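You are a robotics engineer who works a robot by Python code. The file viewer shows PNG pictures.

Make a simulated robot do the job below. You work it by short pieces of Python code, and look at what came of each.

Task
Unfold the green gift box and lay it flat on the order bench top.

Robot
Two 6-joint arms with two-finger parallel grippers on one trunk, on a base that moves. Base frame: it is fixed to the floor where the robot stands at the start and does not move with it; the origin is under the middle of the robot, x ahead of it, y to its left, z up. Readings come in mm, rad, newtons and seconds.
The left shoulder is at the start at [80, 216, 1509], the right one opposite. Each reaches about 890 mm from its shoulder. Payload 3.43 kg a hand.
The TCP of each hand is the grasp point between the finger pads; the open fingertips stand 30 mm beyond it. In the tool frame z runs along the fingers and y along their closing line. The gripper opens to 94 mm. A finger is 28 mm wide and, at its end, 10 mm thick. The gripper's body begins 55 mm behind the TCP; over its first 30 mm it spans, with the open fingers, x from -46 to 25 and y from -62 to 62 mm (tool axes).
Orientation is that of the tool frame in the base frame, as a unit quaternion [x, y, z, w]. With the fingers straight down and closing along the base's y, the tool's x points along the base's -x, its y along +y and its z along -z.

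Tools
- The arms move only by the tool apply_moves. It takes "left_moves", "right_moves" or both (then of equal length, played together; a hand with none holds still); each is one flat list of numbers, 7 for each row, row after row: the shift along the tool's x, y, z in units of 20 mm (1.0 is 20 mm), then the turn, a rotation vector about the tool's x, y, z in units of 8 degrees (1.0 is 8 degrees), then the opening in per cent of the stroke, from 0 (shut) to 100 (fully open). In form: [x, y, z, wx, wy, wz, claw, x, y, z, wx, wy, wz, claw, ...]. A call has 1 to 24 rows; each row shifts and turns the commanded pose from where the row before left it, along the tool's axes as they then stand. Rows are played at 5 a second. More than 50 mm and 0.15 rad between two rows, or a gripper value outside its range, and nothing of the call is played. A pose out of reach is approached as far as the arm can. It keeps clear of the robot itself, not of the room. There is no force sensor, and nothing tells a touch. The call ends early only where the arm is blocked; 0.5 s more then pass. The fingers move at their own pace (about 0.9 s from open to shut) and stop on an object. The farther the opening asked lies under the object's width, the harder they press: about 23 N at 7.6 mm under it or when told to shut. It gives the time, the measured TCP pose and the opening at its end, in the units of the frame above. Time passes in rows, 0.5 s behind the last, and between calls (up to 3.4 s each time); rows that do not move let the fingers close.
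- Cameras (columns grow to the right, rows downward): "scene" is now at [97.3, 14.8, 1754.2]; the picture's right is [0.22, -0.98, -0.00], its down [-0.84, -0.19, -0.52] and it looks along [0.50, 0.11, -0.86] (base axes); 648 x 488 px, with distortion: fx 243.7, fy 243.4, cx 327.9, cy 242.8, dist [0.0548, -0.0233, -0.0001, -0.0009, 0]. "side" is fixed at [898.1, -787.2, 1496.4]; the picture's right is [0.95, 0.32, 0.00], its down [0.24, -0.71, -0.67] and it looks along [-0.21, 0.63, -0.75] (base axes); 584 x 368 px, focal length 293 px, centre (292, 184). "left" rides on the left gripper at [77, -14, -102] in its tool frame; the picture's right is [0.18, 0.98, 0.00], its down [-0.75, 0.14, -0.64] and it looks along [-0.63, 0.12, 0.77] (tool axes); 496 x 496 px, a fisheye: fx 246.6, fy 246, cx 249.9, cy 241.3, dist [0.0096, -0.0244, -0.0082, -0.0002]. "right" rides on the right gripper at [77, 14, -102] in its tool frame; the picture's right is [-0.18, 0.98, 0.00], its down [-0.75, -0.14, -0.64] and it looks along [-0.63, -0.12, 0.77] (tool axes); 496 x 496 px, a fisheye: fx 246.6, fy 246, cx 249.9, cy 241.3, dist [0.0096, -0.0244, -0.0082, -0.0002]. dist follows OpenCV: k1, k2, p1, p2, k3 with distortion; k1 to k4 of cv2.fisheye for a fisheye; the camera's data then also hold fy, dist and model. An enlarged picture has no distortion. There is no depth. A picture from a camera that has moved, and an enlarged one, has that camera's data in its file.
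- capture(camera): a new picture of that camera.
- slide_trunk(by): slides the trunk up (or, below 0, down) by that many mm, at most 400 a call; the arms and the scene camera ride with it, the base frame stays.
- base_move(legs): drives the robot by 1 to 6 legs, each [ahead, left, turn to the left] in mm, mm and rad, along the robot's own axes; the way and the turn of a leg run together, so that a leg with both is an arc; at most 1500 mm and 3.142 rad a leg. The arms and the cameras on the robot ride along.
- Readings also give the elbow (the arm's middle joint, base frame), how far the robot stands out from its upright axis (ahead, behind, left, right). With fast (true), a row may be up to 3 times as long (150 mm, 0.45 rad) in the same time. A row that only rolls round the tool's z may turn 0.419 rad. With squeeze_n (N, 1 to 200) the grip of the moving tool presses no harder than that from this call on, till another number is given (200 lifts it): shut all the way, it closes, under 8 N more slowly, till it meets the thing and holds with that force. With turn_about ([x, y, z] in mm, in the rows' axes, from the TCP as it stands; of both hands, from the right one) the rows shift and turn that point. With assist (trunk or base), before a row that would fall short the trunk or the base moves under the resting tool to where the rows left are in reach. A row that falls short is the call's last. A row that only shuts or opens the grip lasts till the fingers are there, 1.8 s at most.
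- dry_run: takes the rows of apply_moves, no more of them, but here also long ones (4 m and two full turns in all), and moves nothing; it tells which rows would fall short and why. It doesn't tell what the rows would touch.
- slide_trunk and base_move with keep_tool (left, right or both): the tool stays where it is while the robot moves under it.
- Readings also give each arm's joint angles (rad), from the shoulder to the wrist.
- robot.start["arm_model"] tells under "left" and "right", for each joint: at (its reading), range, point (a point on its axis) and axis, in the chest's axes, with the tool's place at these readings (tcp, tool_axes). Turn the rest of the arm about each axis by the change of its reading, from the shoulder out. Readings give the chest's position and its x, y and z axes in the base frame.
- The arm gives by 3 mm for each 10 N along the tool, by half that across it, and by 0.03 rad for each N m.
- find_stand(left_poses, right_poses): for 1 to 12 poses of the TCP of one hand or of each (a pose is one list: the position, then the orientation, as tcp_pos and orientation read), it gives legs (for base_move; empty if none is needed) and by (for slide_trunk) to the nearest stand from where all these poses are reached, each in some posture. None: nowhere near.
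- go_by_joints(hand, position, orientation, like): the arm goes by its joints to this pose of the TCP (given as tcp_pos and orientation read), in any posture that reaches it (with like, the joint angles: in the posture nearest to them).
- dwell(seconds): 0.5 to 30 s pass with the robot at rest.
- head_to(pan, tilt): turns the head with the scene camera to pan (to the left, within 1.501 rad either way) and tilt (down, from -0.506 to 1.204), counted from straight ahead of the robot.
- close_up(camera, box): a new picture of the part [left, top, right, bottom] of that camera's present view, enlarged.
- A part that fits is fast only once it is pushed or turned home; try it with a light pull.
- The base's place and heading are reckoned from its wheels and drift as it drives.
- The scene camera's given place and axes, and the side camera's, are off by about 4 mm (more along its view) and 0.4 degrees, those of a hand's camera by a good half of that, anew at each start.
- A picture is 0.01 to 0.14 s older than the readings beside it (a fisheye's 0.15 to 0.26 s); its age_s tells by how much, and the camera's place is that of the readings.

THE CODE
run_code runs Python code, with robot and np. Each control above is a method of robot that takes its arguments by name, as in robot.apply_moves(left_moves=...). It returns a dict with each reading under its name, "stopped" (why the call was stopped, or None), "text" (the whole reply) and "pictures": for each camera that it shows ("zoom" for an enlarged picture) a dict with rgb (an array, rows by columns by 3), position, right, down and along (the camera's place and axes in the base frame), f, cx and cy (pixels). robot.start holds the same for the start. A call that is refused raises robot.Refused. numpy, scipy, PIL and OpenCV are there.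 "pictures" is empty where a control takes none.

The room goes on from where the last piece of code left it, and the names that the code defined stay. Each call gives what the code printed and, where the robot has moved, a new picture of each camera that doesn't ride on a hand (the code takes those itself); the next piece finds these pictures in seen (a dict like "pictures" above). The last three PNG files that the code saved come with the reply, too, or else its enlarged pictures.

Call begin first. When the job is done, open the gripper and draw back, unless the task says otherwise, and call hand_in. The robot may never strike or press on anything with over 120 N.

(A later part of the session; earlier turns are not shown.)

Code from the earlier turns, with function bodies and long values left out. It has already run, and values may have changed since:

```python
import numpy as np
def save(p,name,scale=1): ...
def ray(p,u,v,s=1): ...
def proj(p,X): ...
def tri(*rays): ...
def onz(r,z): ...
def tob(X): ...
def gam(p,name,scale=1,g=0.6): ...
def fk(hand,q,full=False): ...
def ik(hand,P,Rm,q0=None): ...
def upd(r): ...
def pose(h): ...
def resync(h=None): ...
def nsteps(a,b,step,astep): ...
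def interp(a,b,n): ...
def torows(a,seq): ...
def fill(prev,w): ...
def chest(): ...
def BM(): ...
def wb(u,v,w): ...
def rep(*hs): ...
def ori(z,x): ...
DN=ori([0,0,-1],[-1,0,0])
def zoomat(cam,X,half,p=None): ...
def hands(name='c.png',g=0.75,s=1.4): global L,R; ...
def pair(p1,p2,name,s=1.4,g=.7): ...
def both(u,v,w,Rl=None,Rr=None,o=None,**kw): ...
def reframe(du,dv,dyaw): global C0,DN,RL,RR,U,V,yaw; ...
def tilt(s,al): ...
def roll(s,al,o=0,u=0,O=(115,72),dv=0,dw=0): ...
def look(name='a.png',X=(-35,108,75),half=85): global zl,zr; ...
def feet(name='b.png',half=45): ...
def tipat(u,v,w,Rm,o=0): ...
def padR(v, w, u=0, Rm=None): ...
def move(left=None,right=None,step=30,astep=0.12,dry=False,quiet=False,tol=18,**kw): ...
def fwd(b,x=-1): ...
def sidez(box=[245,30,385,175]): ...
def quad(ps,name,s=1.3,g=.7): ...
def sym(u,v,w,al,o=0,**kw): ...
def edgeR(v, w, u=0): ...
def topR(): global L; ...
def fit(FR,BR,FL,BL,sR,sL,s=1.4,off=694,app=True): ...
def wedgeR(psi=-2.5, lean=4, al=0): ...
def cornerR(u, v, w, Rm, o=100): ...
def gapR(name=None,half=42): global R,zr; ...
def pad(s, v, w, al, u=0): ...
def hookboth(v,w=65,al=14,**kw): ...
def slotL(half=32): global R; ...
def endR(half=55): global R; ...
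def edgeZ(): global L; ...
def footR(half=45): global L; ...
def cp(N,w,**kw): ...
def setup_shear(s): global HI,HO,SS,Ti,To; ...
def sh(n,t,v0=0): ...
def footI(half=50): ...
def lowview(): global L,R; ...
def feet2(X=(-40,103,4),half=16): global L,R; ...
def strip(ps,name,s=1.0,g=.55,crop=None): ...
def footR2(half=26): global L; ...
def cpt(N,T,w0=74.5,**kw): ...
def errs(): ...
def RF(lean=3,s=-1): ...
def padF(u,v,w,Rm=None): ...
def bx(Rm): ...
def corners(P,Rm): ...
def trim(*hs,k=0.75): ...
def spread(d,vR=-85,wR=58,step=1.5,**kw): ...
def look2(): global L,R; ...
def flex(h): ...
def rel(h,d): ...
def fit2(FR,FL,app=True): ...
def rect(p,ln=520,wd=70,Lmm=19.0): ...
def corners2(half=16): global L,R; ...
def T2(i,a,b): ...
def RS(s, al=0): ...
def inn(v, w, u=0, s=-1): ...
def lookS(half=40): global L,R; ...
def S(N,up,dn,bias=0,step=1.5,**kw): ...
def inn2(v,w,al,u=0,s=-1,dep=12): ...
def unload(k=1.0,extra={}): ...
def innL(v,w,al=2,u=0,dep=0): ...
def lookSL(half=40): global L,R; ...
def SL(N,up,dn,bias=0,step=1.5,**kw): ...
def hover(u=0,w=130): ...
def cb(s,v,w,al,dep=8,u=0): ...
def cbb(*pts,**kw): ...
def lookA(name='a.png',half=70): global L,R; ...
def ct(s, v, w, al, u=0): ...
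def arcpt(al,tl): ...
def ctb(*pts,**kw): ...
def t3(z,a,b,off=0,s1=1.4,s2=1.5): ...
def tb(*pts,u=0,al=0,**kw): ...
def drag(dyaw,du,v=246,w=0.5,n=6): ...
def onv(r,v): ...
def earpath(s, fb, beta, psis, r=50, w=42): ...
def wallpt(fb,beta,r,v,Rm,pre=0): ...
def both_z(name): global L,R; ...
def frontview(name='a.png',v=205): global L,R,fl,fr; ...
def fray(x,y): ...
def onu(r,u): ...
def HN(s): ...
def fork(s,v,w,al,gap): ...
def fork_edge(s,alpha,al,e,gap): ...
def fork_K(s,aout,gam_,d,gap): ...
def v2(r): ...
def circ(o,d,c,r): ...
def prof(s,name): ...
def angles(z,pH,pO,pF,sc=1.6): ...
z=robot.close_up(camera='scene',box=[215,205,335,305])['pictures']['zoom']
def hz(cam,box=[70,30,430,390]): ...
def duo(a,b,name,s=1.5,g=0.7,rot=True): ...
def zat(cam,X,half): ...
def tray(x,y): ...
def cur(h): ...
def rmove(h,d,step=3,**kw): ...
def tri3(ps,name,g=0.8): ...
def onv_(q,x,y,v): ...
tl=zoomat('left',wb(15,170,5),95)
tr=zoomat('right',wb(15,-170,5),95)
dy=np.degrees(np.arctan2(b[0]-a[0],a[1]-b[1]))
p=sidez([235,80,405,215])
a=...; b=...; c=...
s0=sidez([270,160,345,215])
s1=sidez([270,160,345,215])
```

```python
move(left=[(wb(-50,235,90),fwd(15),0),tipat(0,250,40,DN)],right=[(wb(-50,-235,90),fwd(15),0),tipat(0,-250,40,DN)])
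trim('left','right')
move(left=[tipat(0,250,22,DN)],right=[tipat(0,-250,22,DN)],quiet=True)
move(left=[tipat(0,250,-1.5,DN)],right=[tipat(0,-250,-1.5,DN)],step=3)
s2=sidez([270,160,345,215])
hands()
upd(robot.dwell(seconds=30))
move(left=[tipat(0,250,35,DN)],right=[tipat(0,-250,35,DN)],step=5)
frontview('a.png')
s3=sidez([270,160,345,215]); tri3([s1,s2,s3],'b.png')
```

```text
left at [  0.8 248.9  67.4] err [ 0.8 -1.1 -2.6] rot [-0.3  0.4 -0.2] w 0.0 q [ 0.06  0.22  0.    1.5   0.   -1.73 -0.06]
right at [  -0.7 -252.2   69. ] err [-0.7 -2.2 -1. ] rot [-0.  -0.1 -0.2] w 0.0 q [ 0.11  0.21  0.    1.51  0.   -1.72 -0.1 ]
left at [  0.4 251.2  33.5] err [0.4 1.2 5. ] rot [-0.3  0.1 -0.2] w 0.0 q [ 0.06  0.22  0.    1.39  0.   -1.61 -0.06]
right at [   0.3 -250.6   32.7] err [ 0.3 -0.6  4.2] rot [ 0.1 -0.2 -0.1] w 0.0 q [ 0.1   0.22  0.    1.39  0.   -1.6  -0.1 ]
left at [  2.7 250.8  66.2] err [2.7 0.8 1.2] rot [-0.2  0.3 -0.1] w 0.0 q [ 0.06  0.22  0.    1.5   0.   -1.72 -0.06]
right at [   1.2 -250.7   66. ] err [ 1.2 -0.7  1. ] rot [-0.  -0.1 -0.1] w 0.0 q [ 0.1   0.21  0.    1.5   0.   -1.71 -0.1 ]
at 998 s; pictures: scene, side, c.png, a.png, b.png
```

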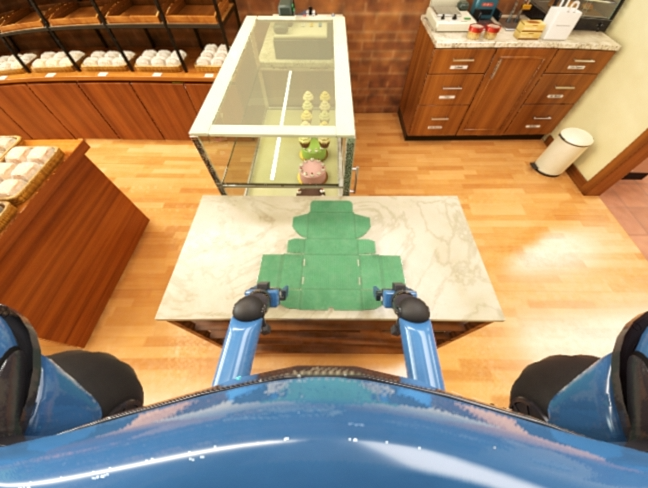

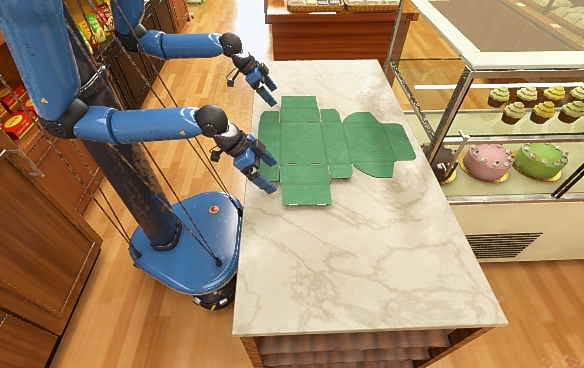

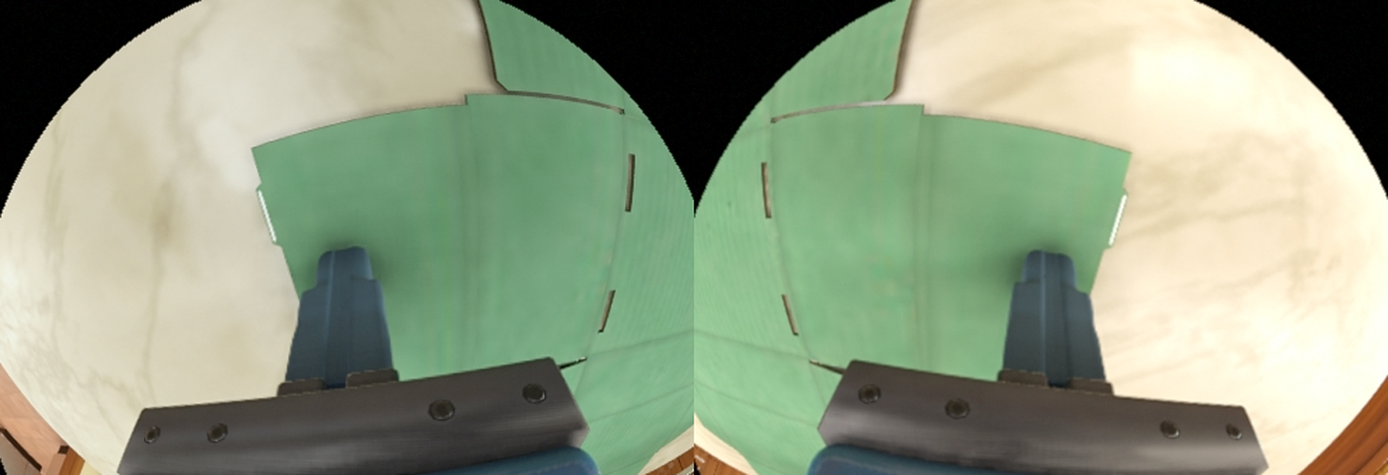

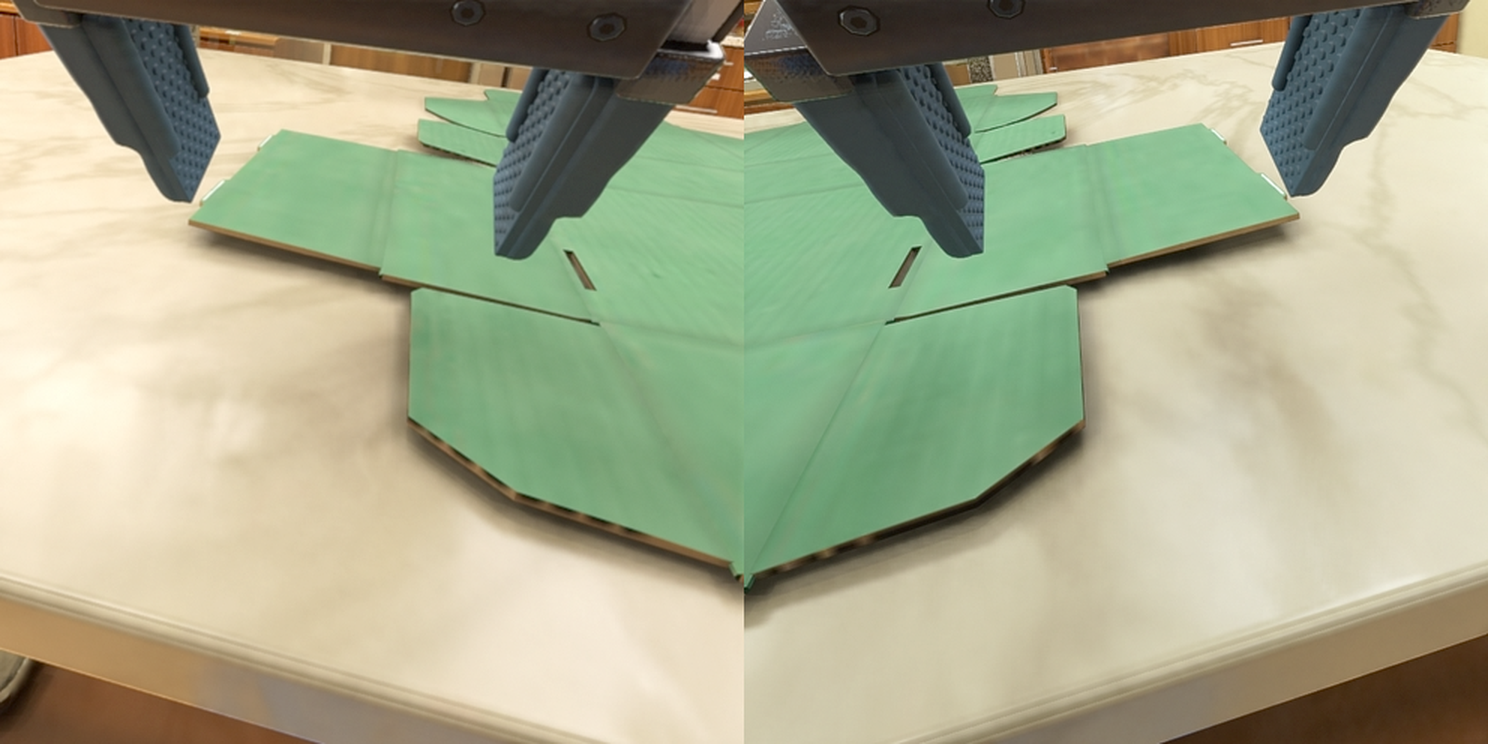

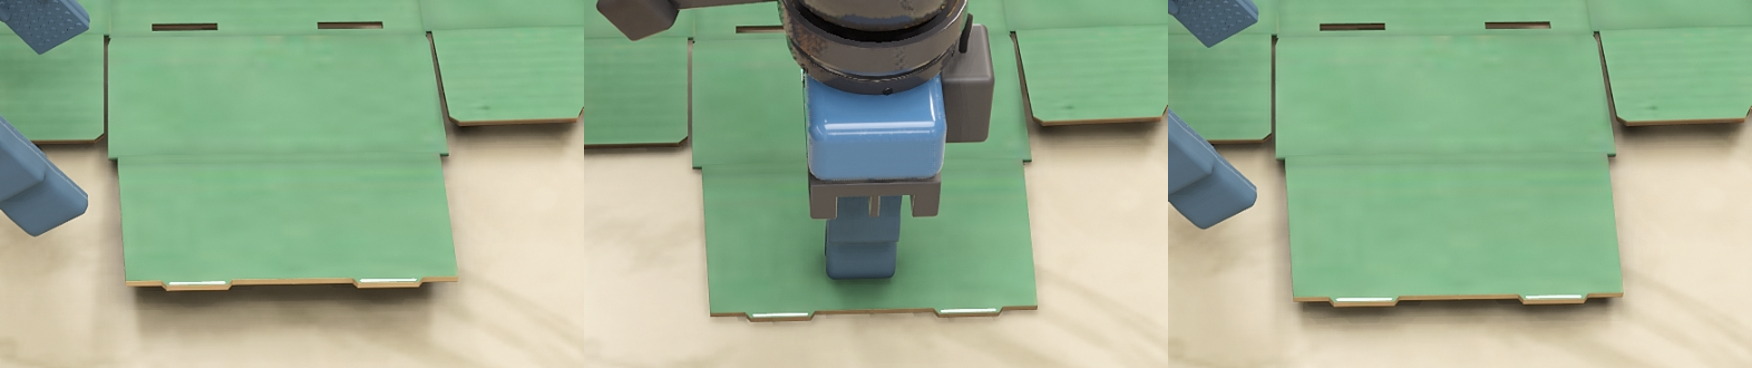

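```python
ss=[s3]
for k in range(2):
    upd(robot.dwell(seconds=30)); upd(robot.dwell(seconds=30)); ss.append(sidez([270,160,345,215]))
tri3(ss,'b.png')
frontview('a.png')
```

```text
at 1119 s; pictures: scene, side, b.png, a.png
```

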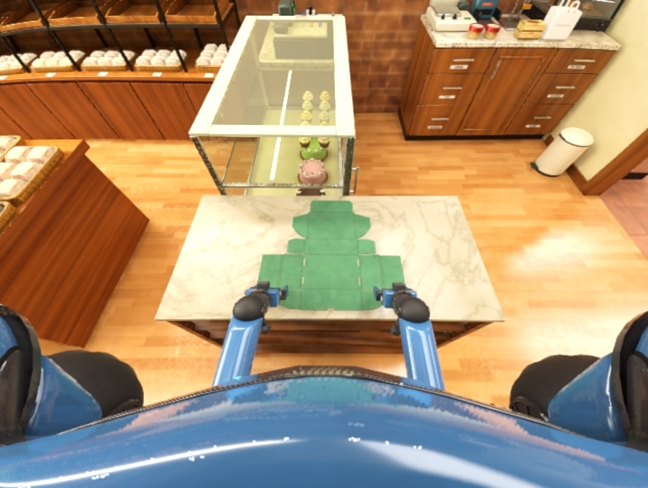

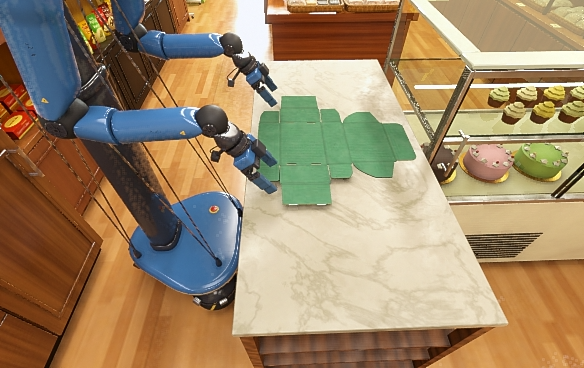

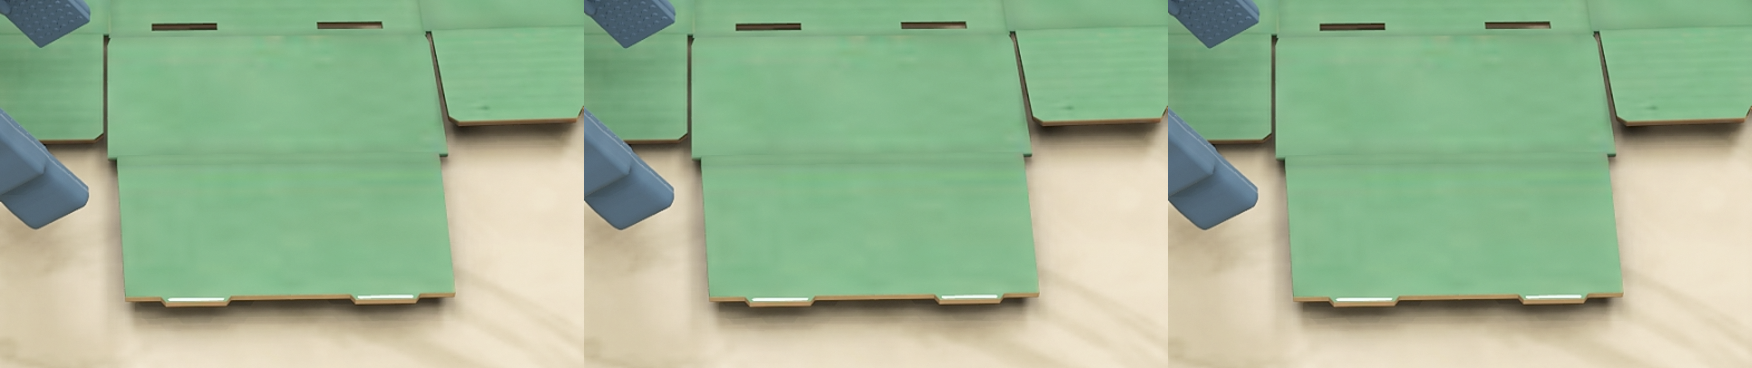

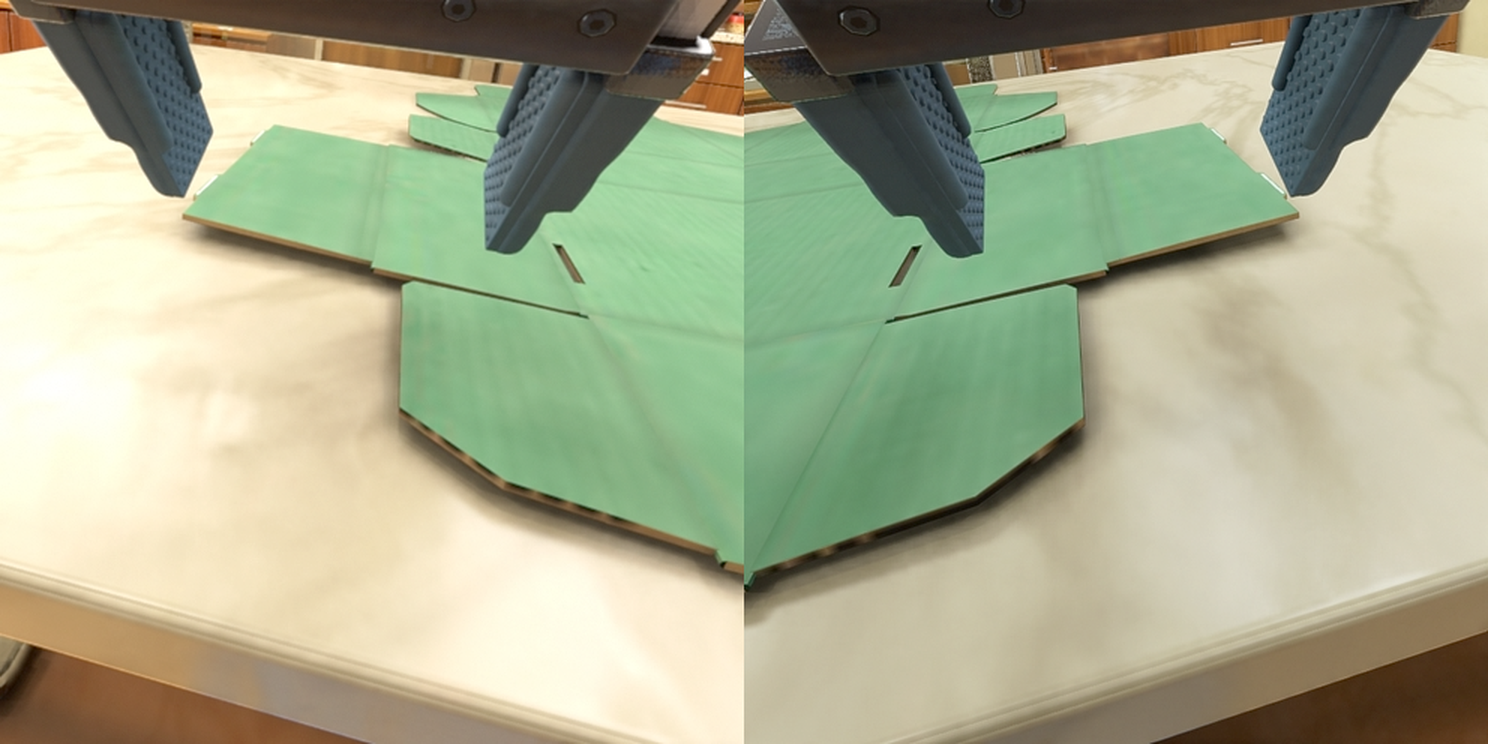

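```python
F=fwd(12)
move(left=[(wb(-40,200,95),fwd(20),0),tipat(108,160,40,F)],right=[(wb(-40,-200,95),fwd(20),0),tipat(108,-160,40,F)])
trim('left','right')
move(left=[tipat(108,160,20,F)],right=[tipat(108,-160,20,F)],quiet=True)
move(left=[tipat(108,160,1.5,F)],right=[tipat(108,-160,1.5,F)],step=3)
s2=sidez([295,150,370,205])
upd(robot.dwell(seconds=25))
move(left=[tipat(108,160,40,F)],right=[tipat(108,-160,40,F)],step=5)
frontview('a.png')
s3=sidez([295,150,370,205]); tri3([s2,s3],'c.png')
p=sidez([235,80,405,215]); gam(p,'b.png',2,0.8)
```

```text
left at [104.6 161.4  69.2] err [ 2.8  1.4 -0.1] rot [-0.   0.2  0. ] w 0.0 q [-0.13  0.4   0.    1.22 -0.03 -1.42  0.13]
right at [ 104.5 -161.3   66.8] err [ 2.8 -1.3 -2.5] rot [ 0.1 -0.  -0.2] w 0.0 q [-0.09  0.39  0.    1.23 -0.02 -1.42  0.1 ]
left at [100.7 161.   35.4] err [-1.1  1.   4.6] rot [-0.   0.1  0. ] w 0.0 q [-0.13  0.41  0.    1.1  -0.03 -1.31  0.14]
right at [ 101.3 -160.2   35.6] err [-0.5 -0.2  4.8] rot [ 0.1 -0.1 -0.3] w 0.0 q [-0.09  0.4   0.    1.12 -0.02 -1.31  0.1 ]
left at [102.4 160.4  70.4] err [0.6 0.4 1.1] rot [-0.   0.2  0. ] w 0.0 q [-0.13  0.4   0.    1.24 -0.03 -1.43  0.13]
right at [ 101.8 -159.2   70.8] err [0.  0.8 1.5] rot [ 0.1 -0.  -0.3] w 0.0 q [-0.09  0.39  0.    1.25 -0.02 -1.43  0.1 ]
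at 1154 s; pictures: scene, side, a.png, c.png, b.png
```

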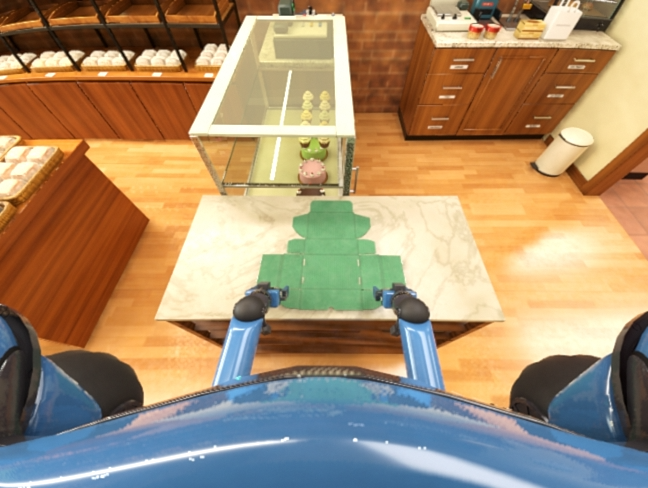

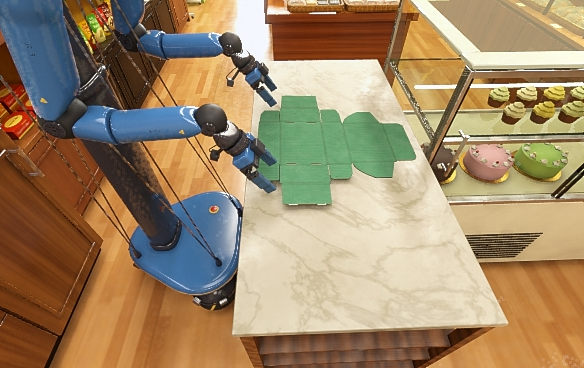

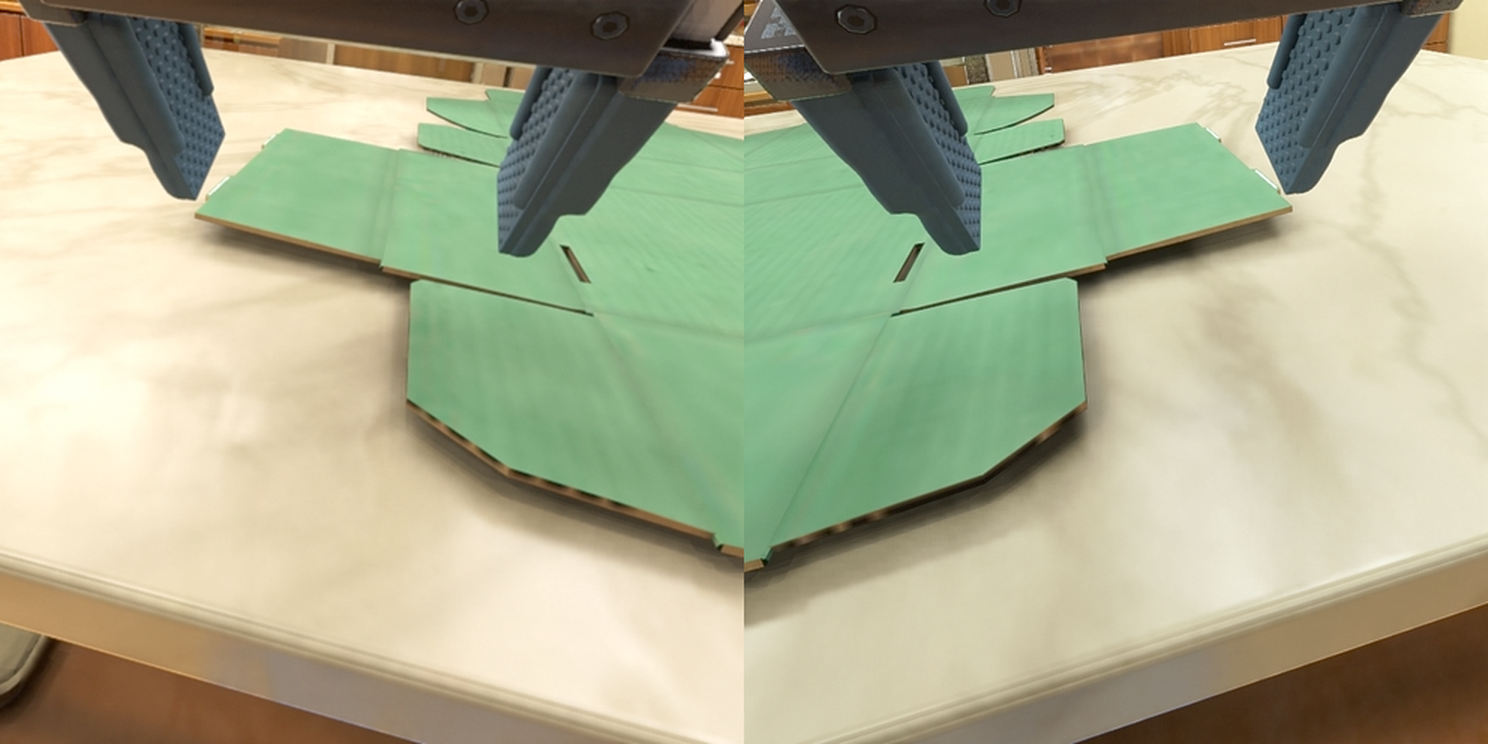

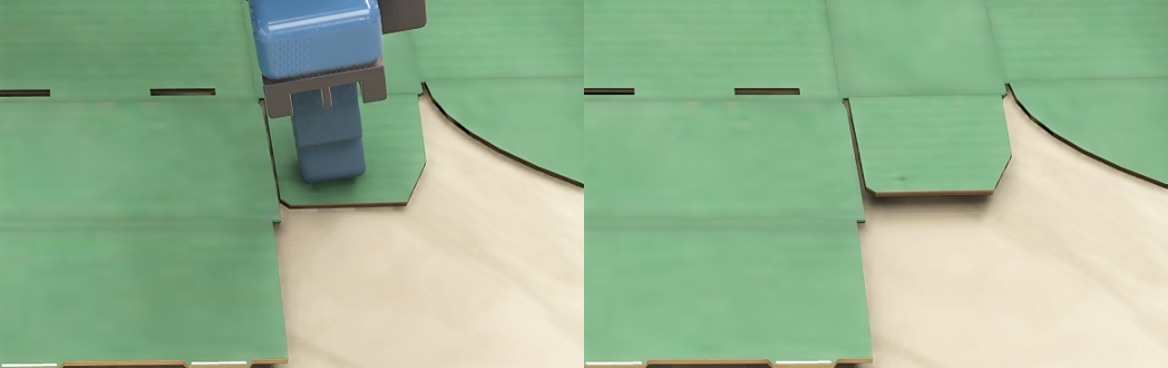

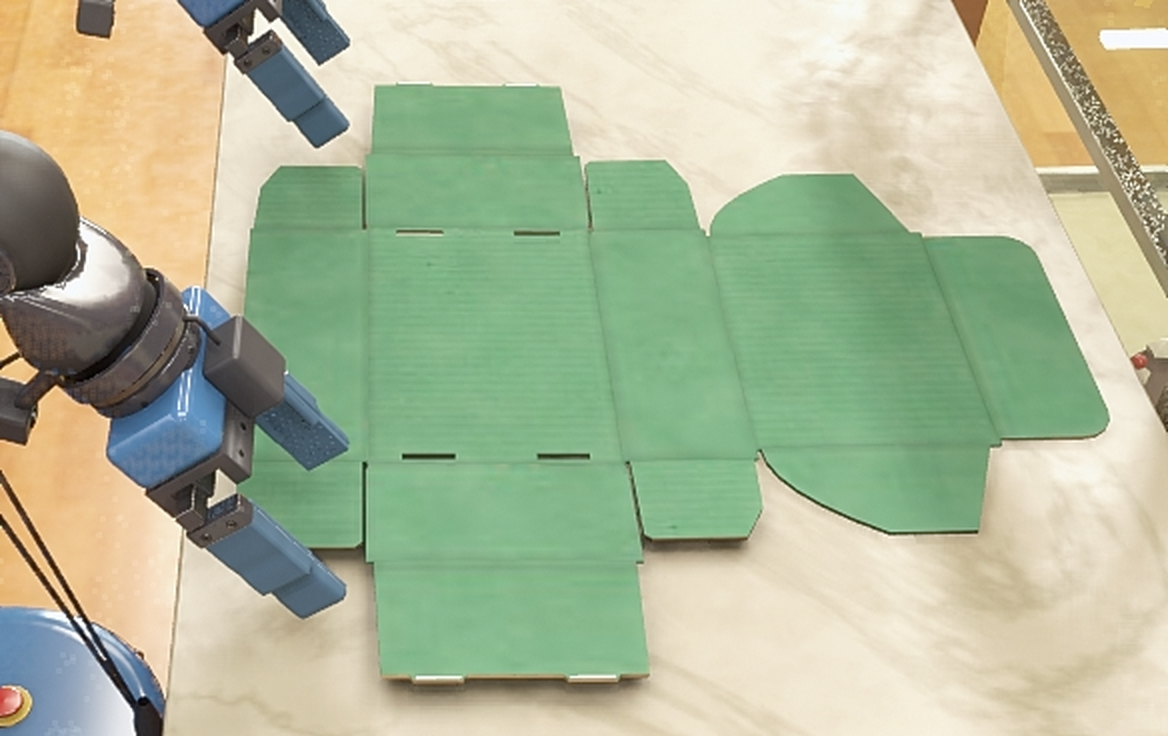

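```python
move(left=[(wb(-50,235,90),fwd(15),0),tipat(-15,248,40,DN)],right=[(wb(-50,-235,90),fwd(15),0),tipat(-15,-248,40,DN)])
trim('left','right')
move(left=[tipat(-15,248,20,DN)],right=[tipat(-15,-248,20,DN)],quiet=True)
move(left=[tipat(-15,248,-1.0,DN)],right=[tipat(-15,-248,-1.0,DN)],step=3)
upd(robot.dwell(seconds=25))
move(left=[tipat(-15,248,35,DN)],right=[tipat(-15,-248,35,DN)],step=4)
frontview('a.png')
move(left=[(wb(-130,290,150),fwd(30),100),(wb(-170,340,220),fwd(35),100)],right=[(wb(-130,-290,150),fwd(30),100),(wb(-170,-340,220),fwd(35),100)])
upd(robot.dwell(seconds=5))
p=sidez([235,80,405,215]); gam(p,'b.png',2,0.8)
z=robot.close_up(camera='scene',box=[235,185,435,335])['pictures']['zoom']; gam(z,'c.png',1.6,0.9)
```

```text
left at [-17.2 248.2  72.6] err [-2.2  0.2  2.6] rot [-0.3  0.4 -0.2] w 0.2 q [ 0.06  0.17  0.    1.58  0.   -1.76 -0.06]
right at [ -16.8 -246.1   73. ] err [-1.8  1.9  3. ] rot [ 0.   0.2 -0.4] w 0.0 q [ 0.1   0.17  0.    1.58  0.   -1.76 -0.09]
left at [-15.4 246.9  32.3] err [-0.4 -1.1  3.3] rot [-0.3  0.1 -0.2] w 0.2 q [ 0.06  0.17  0.    1.45  0.   -1.62 -0.06]
right at [ -14.6 -249.    33.1] err [ 0.4 -1.   4.1] rot [ 0.1 -0.  -0.4] w 0.0 q [ 0.1   0.18  0.    1.44  0.   -1.62 -0.1 ]
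left at [-14.6 247.1  65.9] err [ 0.4 -0.9  0.9] rot [-0.3  0.2 -0.3] w 0.2 q [ 0.06  0.17  0.    1.56  0.   -1.73 -0.06]
right at [ -15.6 -247.1   66. ] err [-0.6  0.9  1. ] rot [-0.   0.  -0.5] w 0.0 q [ 0.1   0.17  0.    1.56  0.   -1.73 -0.1 ]
clock: 1188.6
left_tcp_pos: [445.3, 191.9, 1007.8]
left_orientation: [-0.168, 0.949, 0.046, 0.263]
left_width: 93.2
left_joint angles: [0.396, -0.4, 0.0, 2.351, 0.202, -1.45, -0.372]
left_elbow: [120.3, -52.8, 1101.0]
right_tcp_pos: [656.0, -365.5, 999.3]
right_orientation: [-0.167, 0.95, 0.045, 0.26]
right_width: 94.0
right_joint angles: [0.426, -0.38, 0.0, 2.313, 0.208, -1.442, -0.394]
right_elbow: [249.9, -379.5, 1096.5]
right hand out of reach, approached as far as the arm can: row 5 (row 5: the arm would meet the robot's body; short by 14.0 mm and 0.017 rad)
left joints allow a turn about the tool's z of: [2.618, -3.316]
right joints allow a turn about the tool's z of: [0.0, -2.618]
trunk travel left (down, up): [-780.0, 60.0]
robot x, y, heading: [192.5, -211.8, 0.349]
stands out: [403.0, 377.0, 367.0, 379.0]
chest position: [198.7, -211.1, 1448.3]
chest axes: [[0.9382, 0.3462, 0.0002], [-0.3462, 0.9382, -0.0001], [-0.0002, 0.0001, 1.0]]
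head pan, tilt: [0.0, 1.0]
left at [-140.2  302.3  167.8] err [ 29.8 -37.7 -52.2] rot [-0.1  4.  -0.2] w 93.2 q [ 0.4  -0.4   0.    2.35  0.2  -1.45 -0.37]
right at [-135.3 -293.6  159.3] err [ 34.7  46.4 -60.7] rot [-0.1  4.4 -0.3] w 94.0 q [ 0.43 -0.38  0.    2.31  0.21 -1.44 -0.39]
Traceback (most recent call last):
  File "code169", line 8, in <module>
    move(left=[(wb(-130,290,150),fwd(30),100),(wb(-170,340,220),fwd(35),100)],right=[(wb(-130,-290,150),fwd(30),100),(wb(-170,-340,220),fwd(35),100)])
    ~~~~^^^^^^^^^^^^^^^^^^^^^^^^^^^^^^^^^^^^^^^^^^^^^^^^^^^^^^^^^^^^^^^^^^^^^^^^^^^^^^^^^^^^^^^^^^^^^^^^^^^^^^^^^^^^^^^^^^^^^^^^^^^^^^^^^^^^^^^^^^^^^^
  File "code31", line 31, in move
    print(r['text']);rep(*ws);raise RuntimeError('move fell short')
                              ^^^^^^^^^^^^^^^^^^^^^^^^^^^^^^^^^^^^^
RuntimeError: move fell short
at 1189 s; pictures: scene, side, a.png
```

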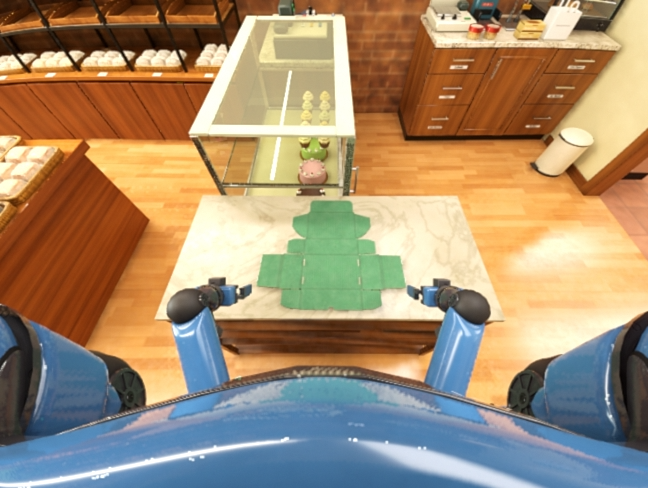

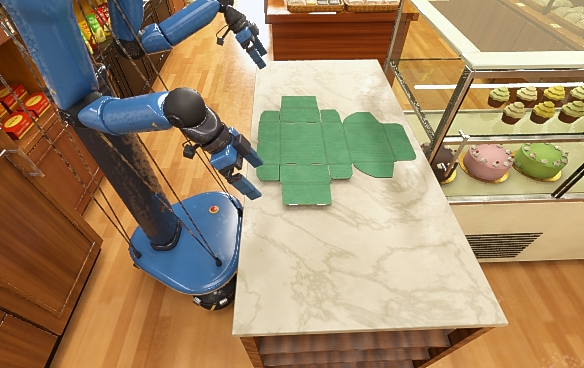

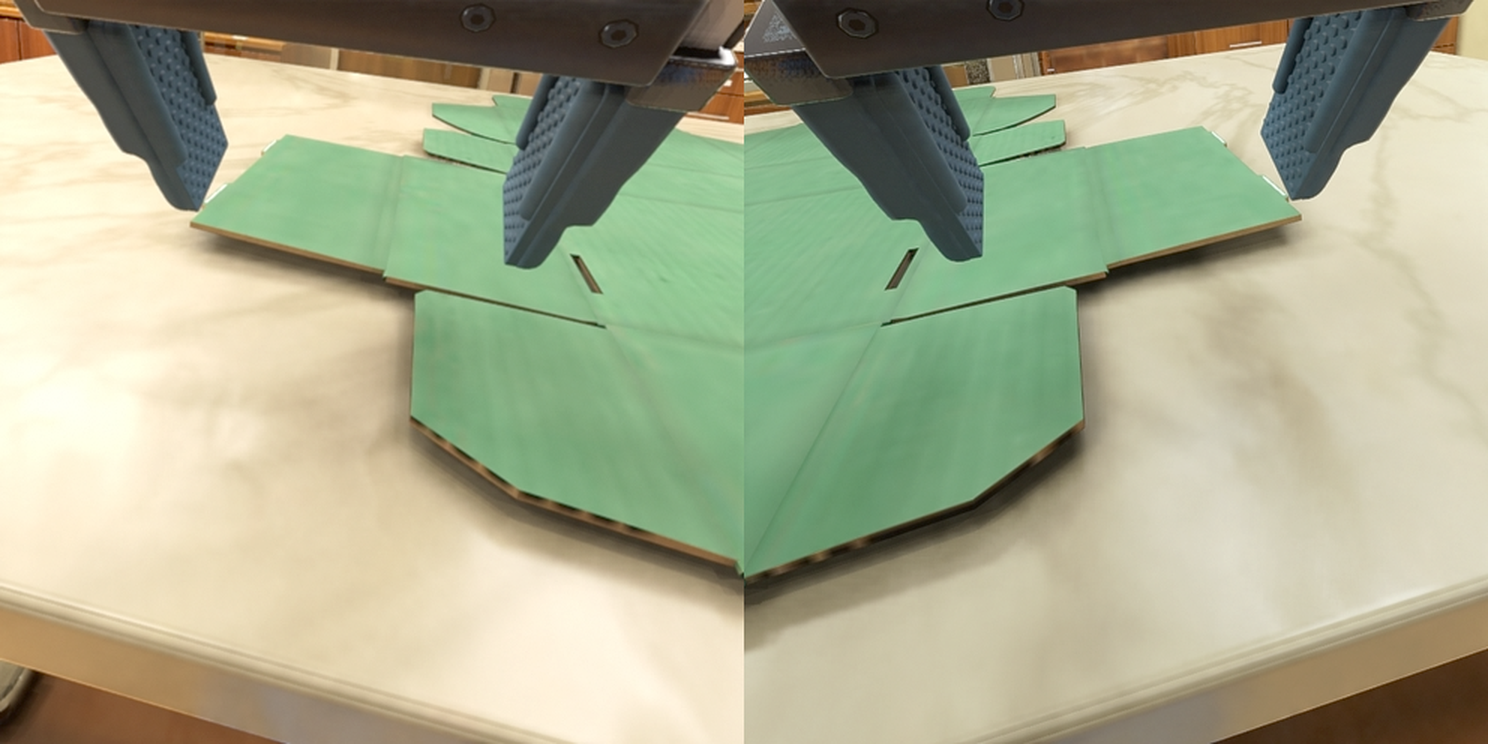

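```python
r=robot.slide_trunk(by=55); upd(r); print(r['stopped'])
upd(robot.dwell(seconds=10))
print(tob(pose('left')[0]), tob(pose('right')[0]))
p=sidez([235,80,405,215]); gam(p,'b.png',2,0.8)
z=robot.close_up(camera='scene',box=[235,180,435,330])['pictures']['zoom']; gam(z,'c.png',1.6,0.9)
```

```text
None
[-138.7  303.4  222.7] [-134.3 -292.5  213.9]
at 1200 s; pictures: scene, side, b.png, c.png
```

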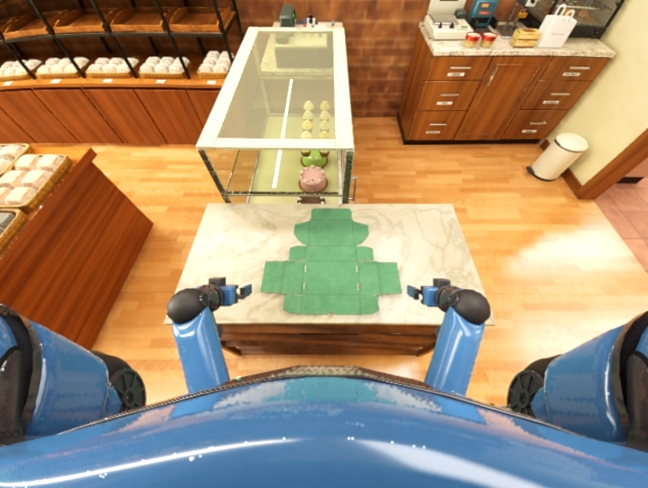

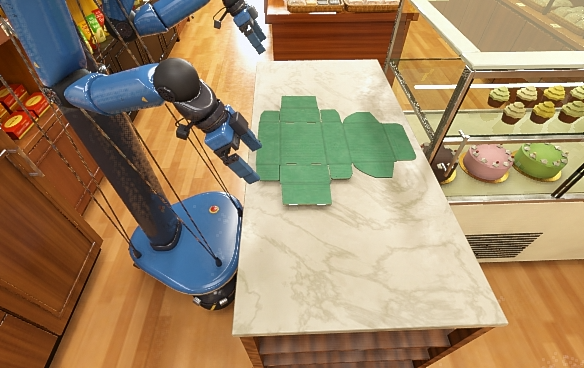

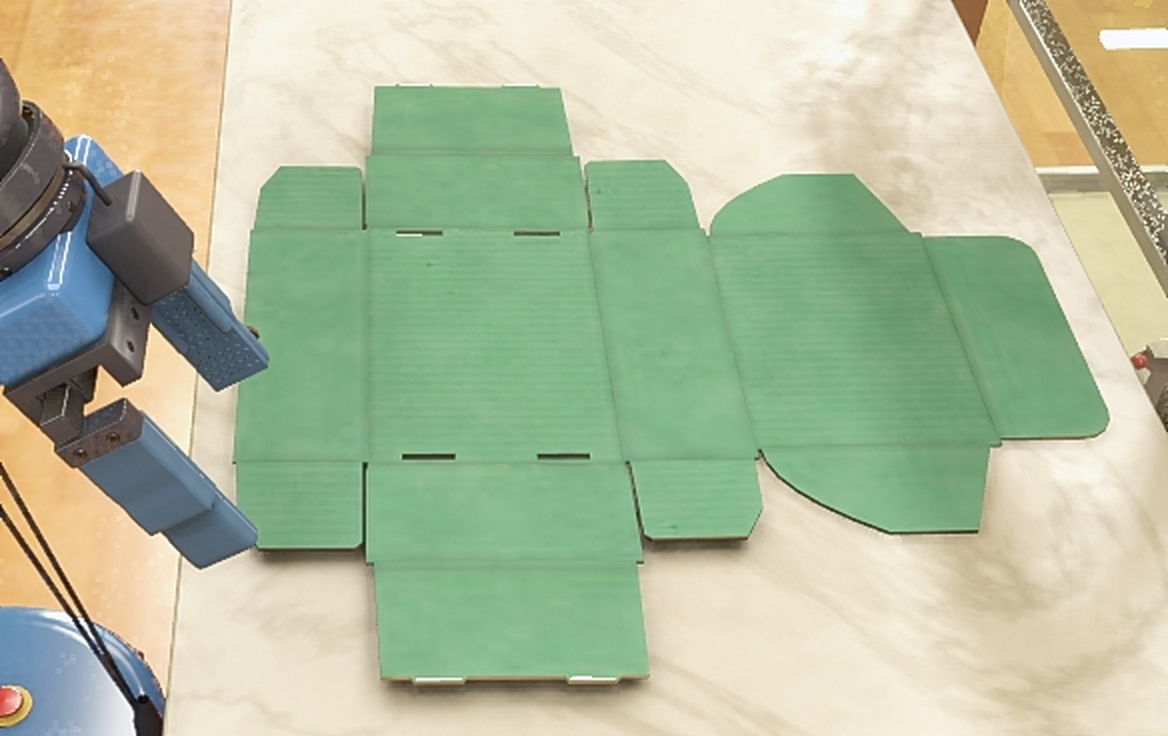

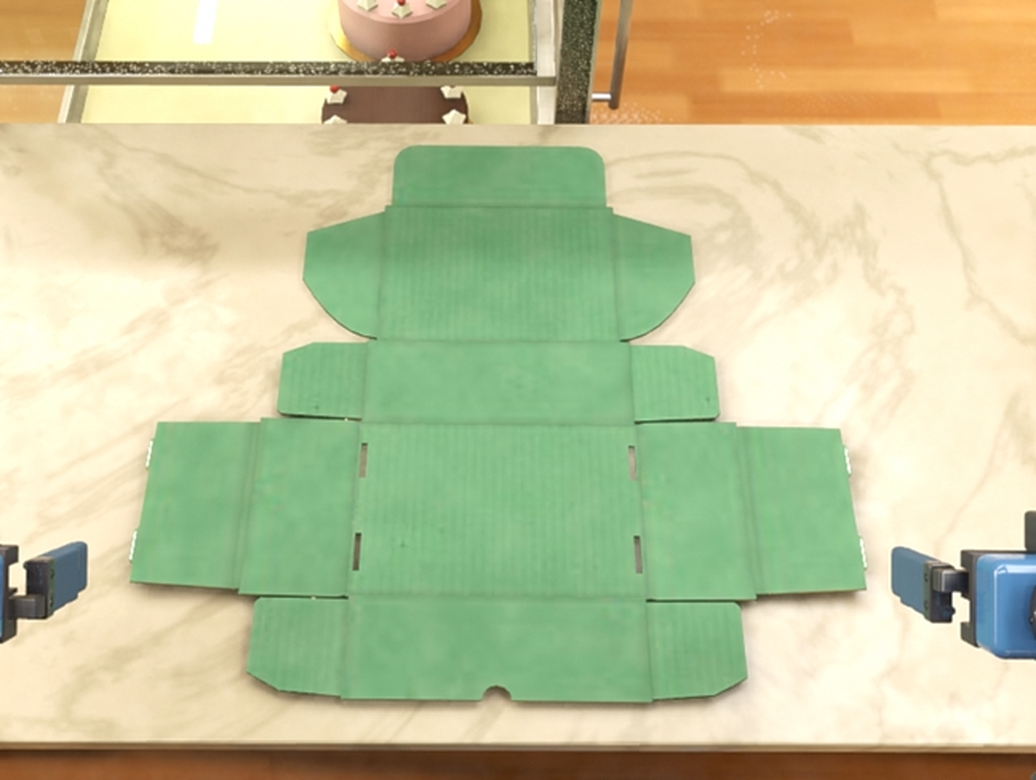

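Request:
hand_in()

```text
Handed in.
```

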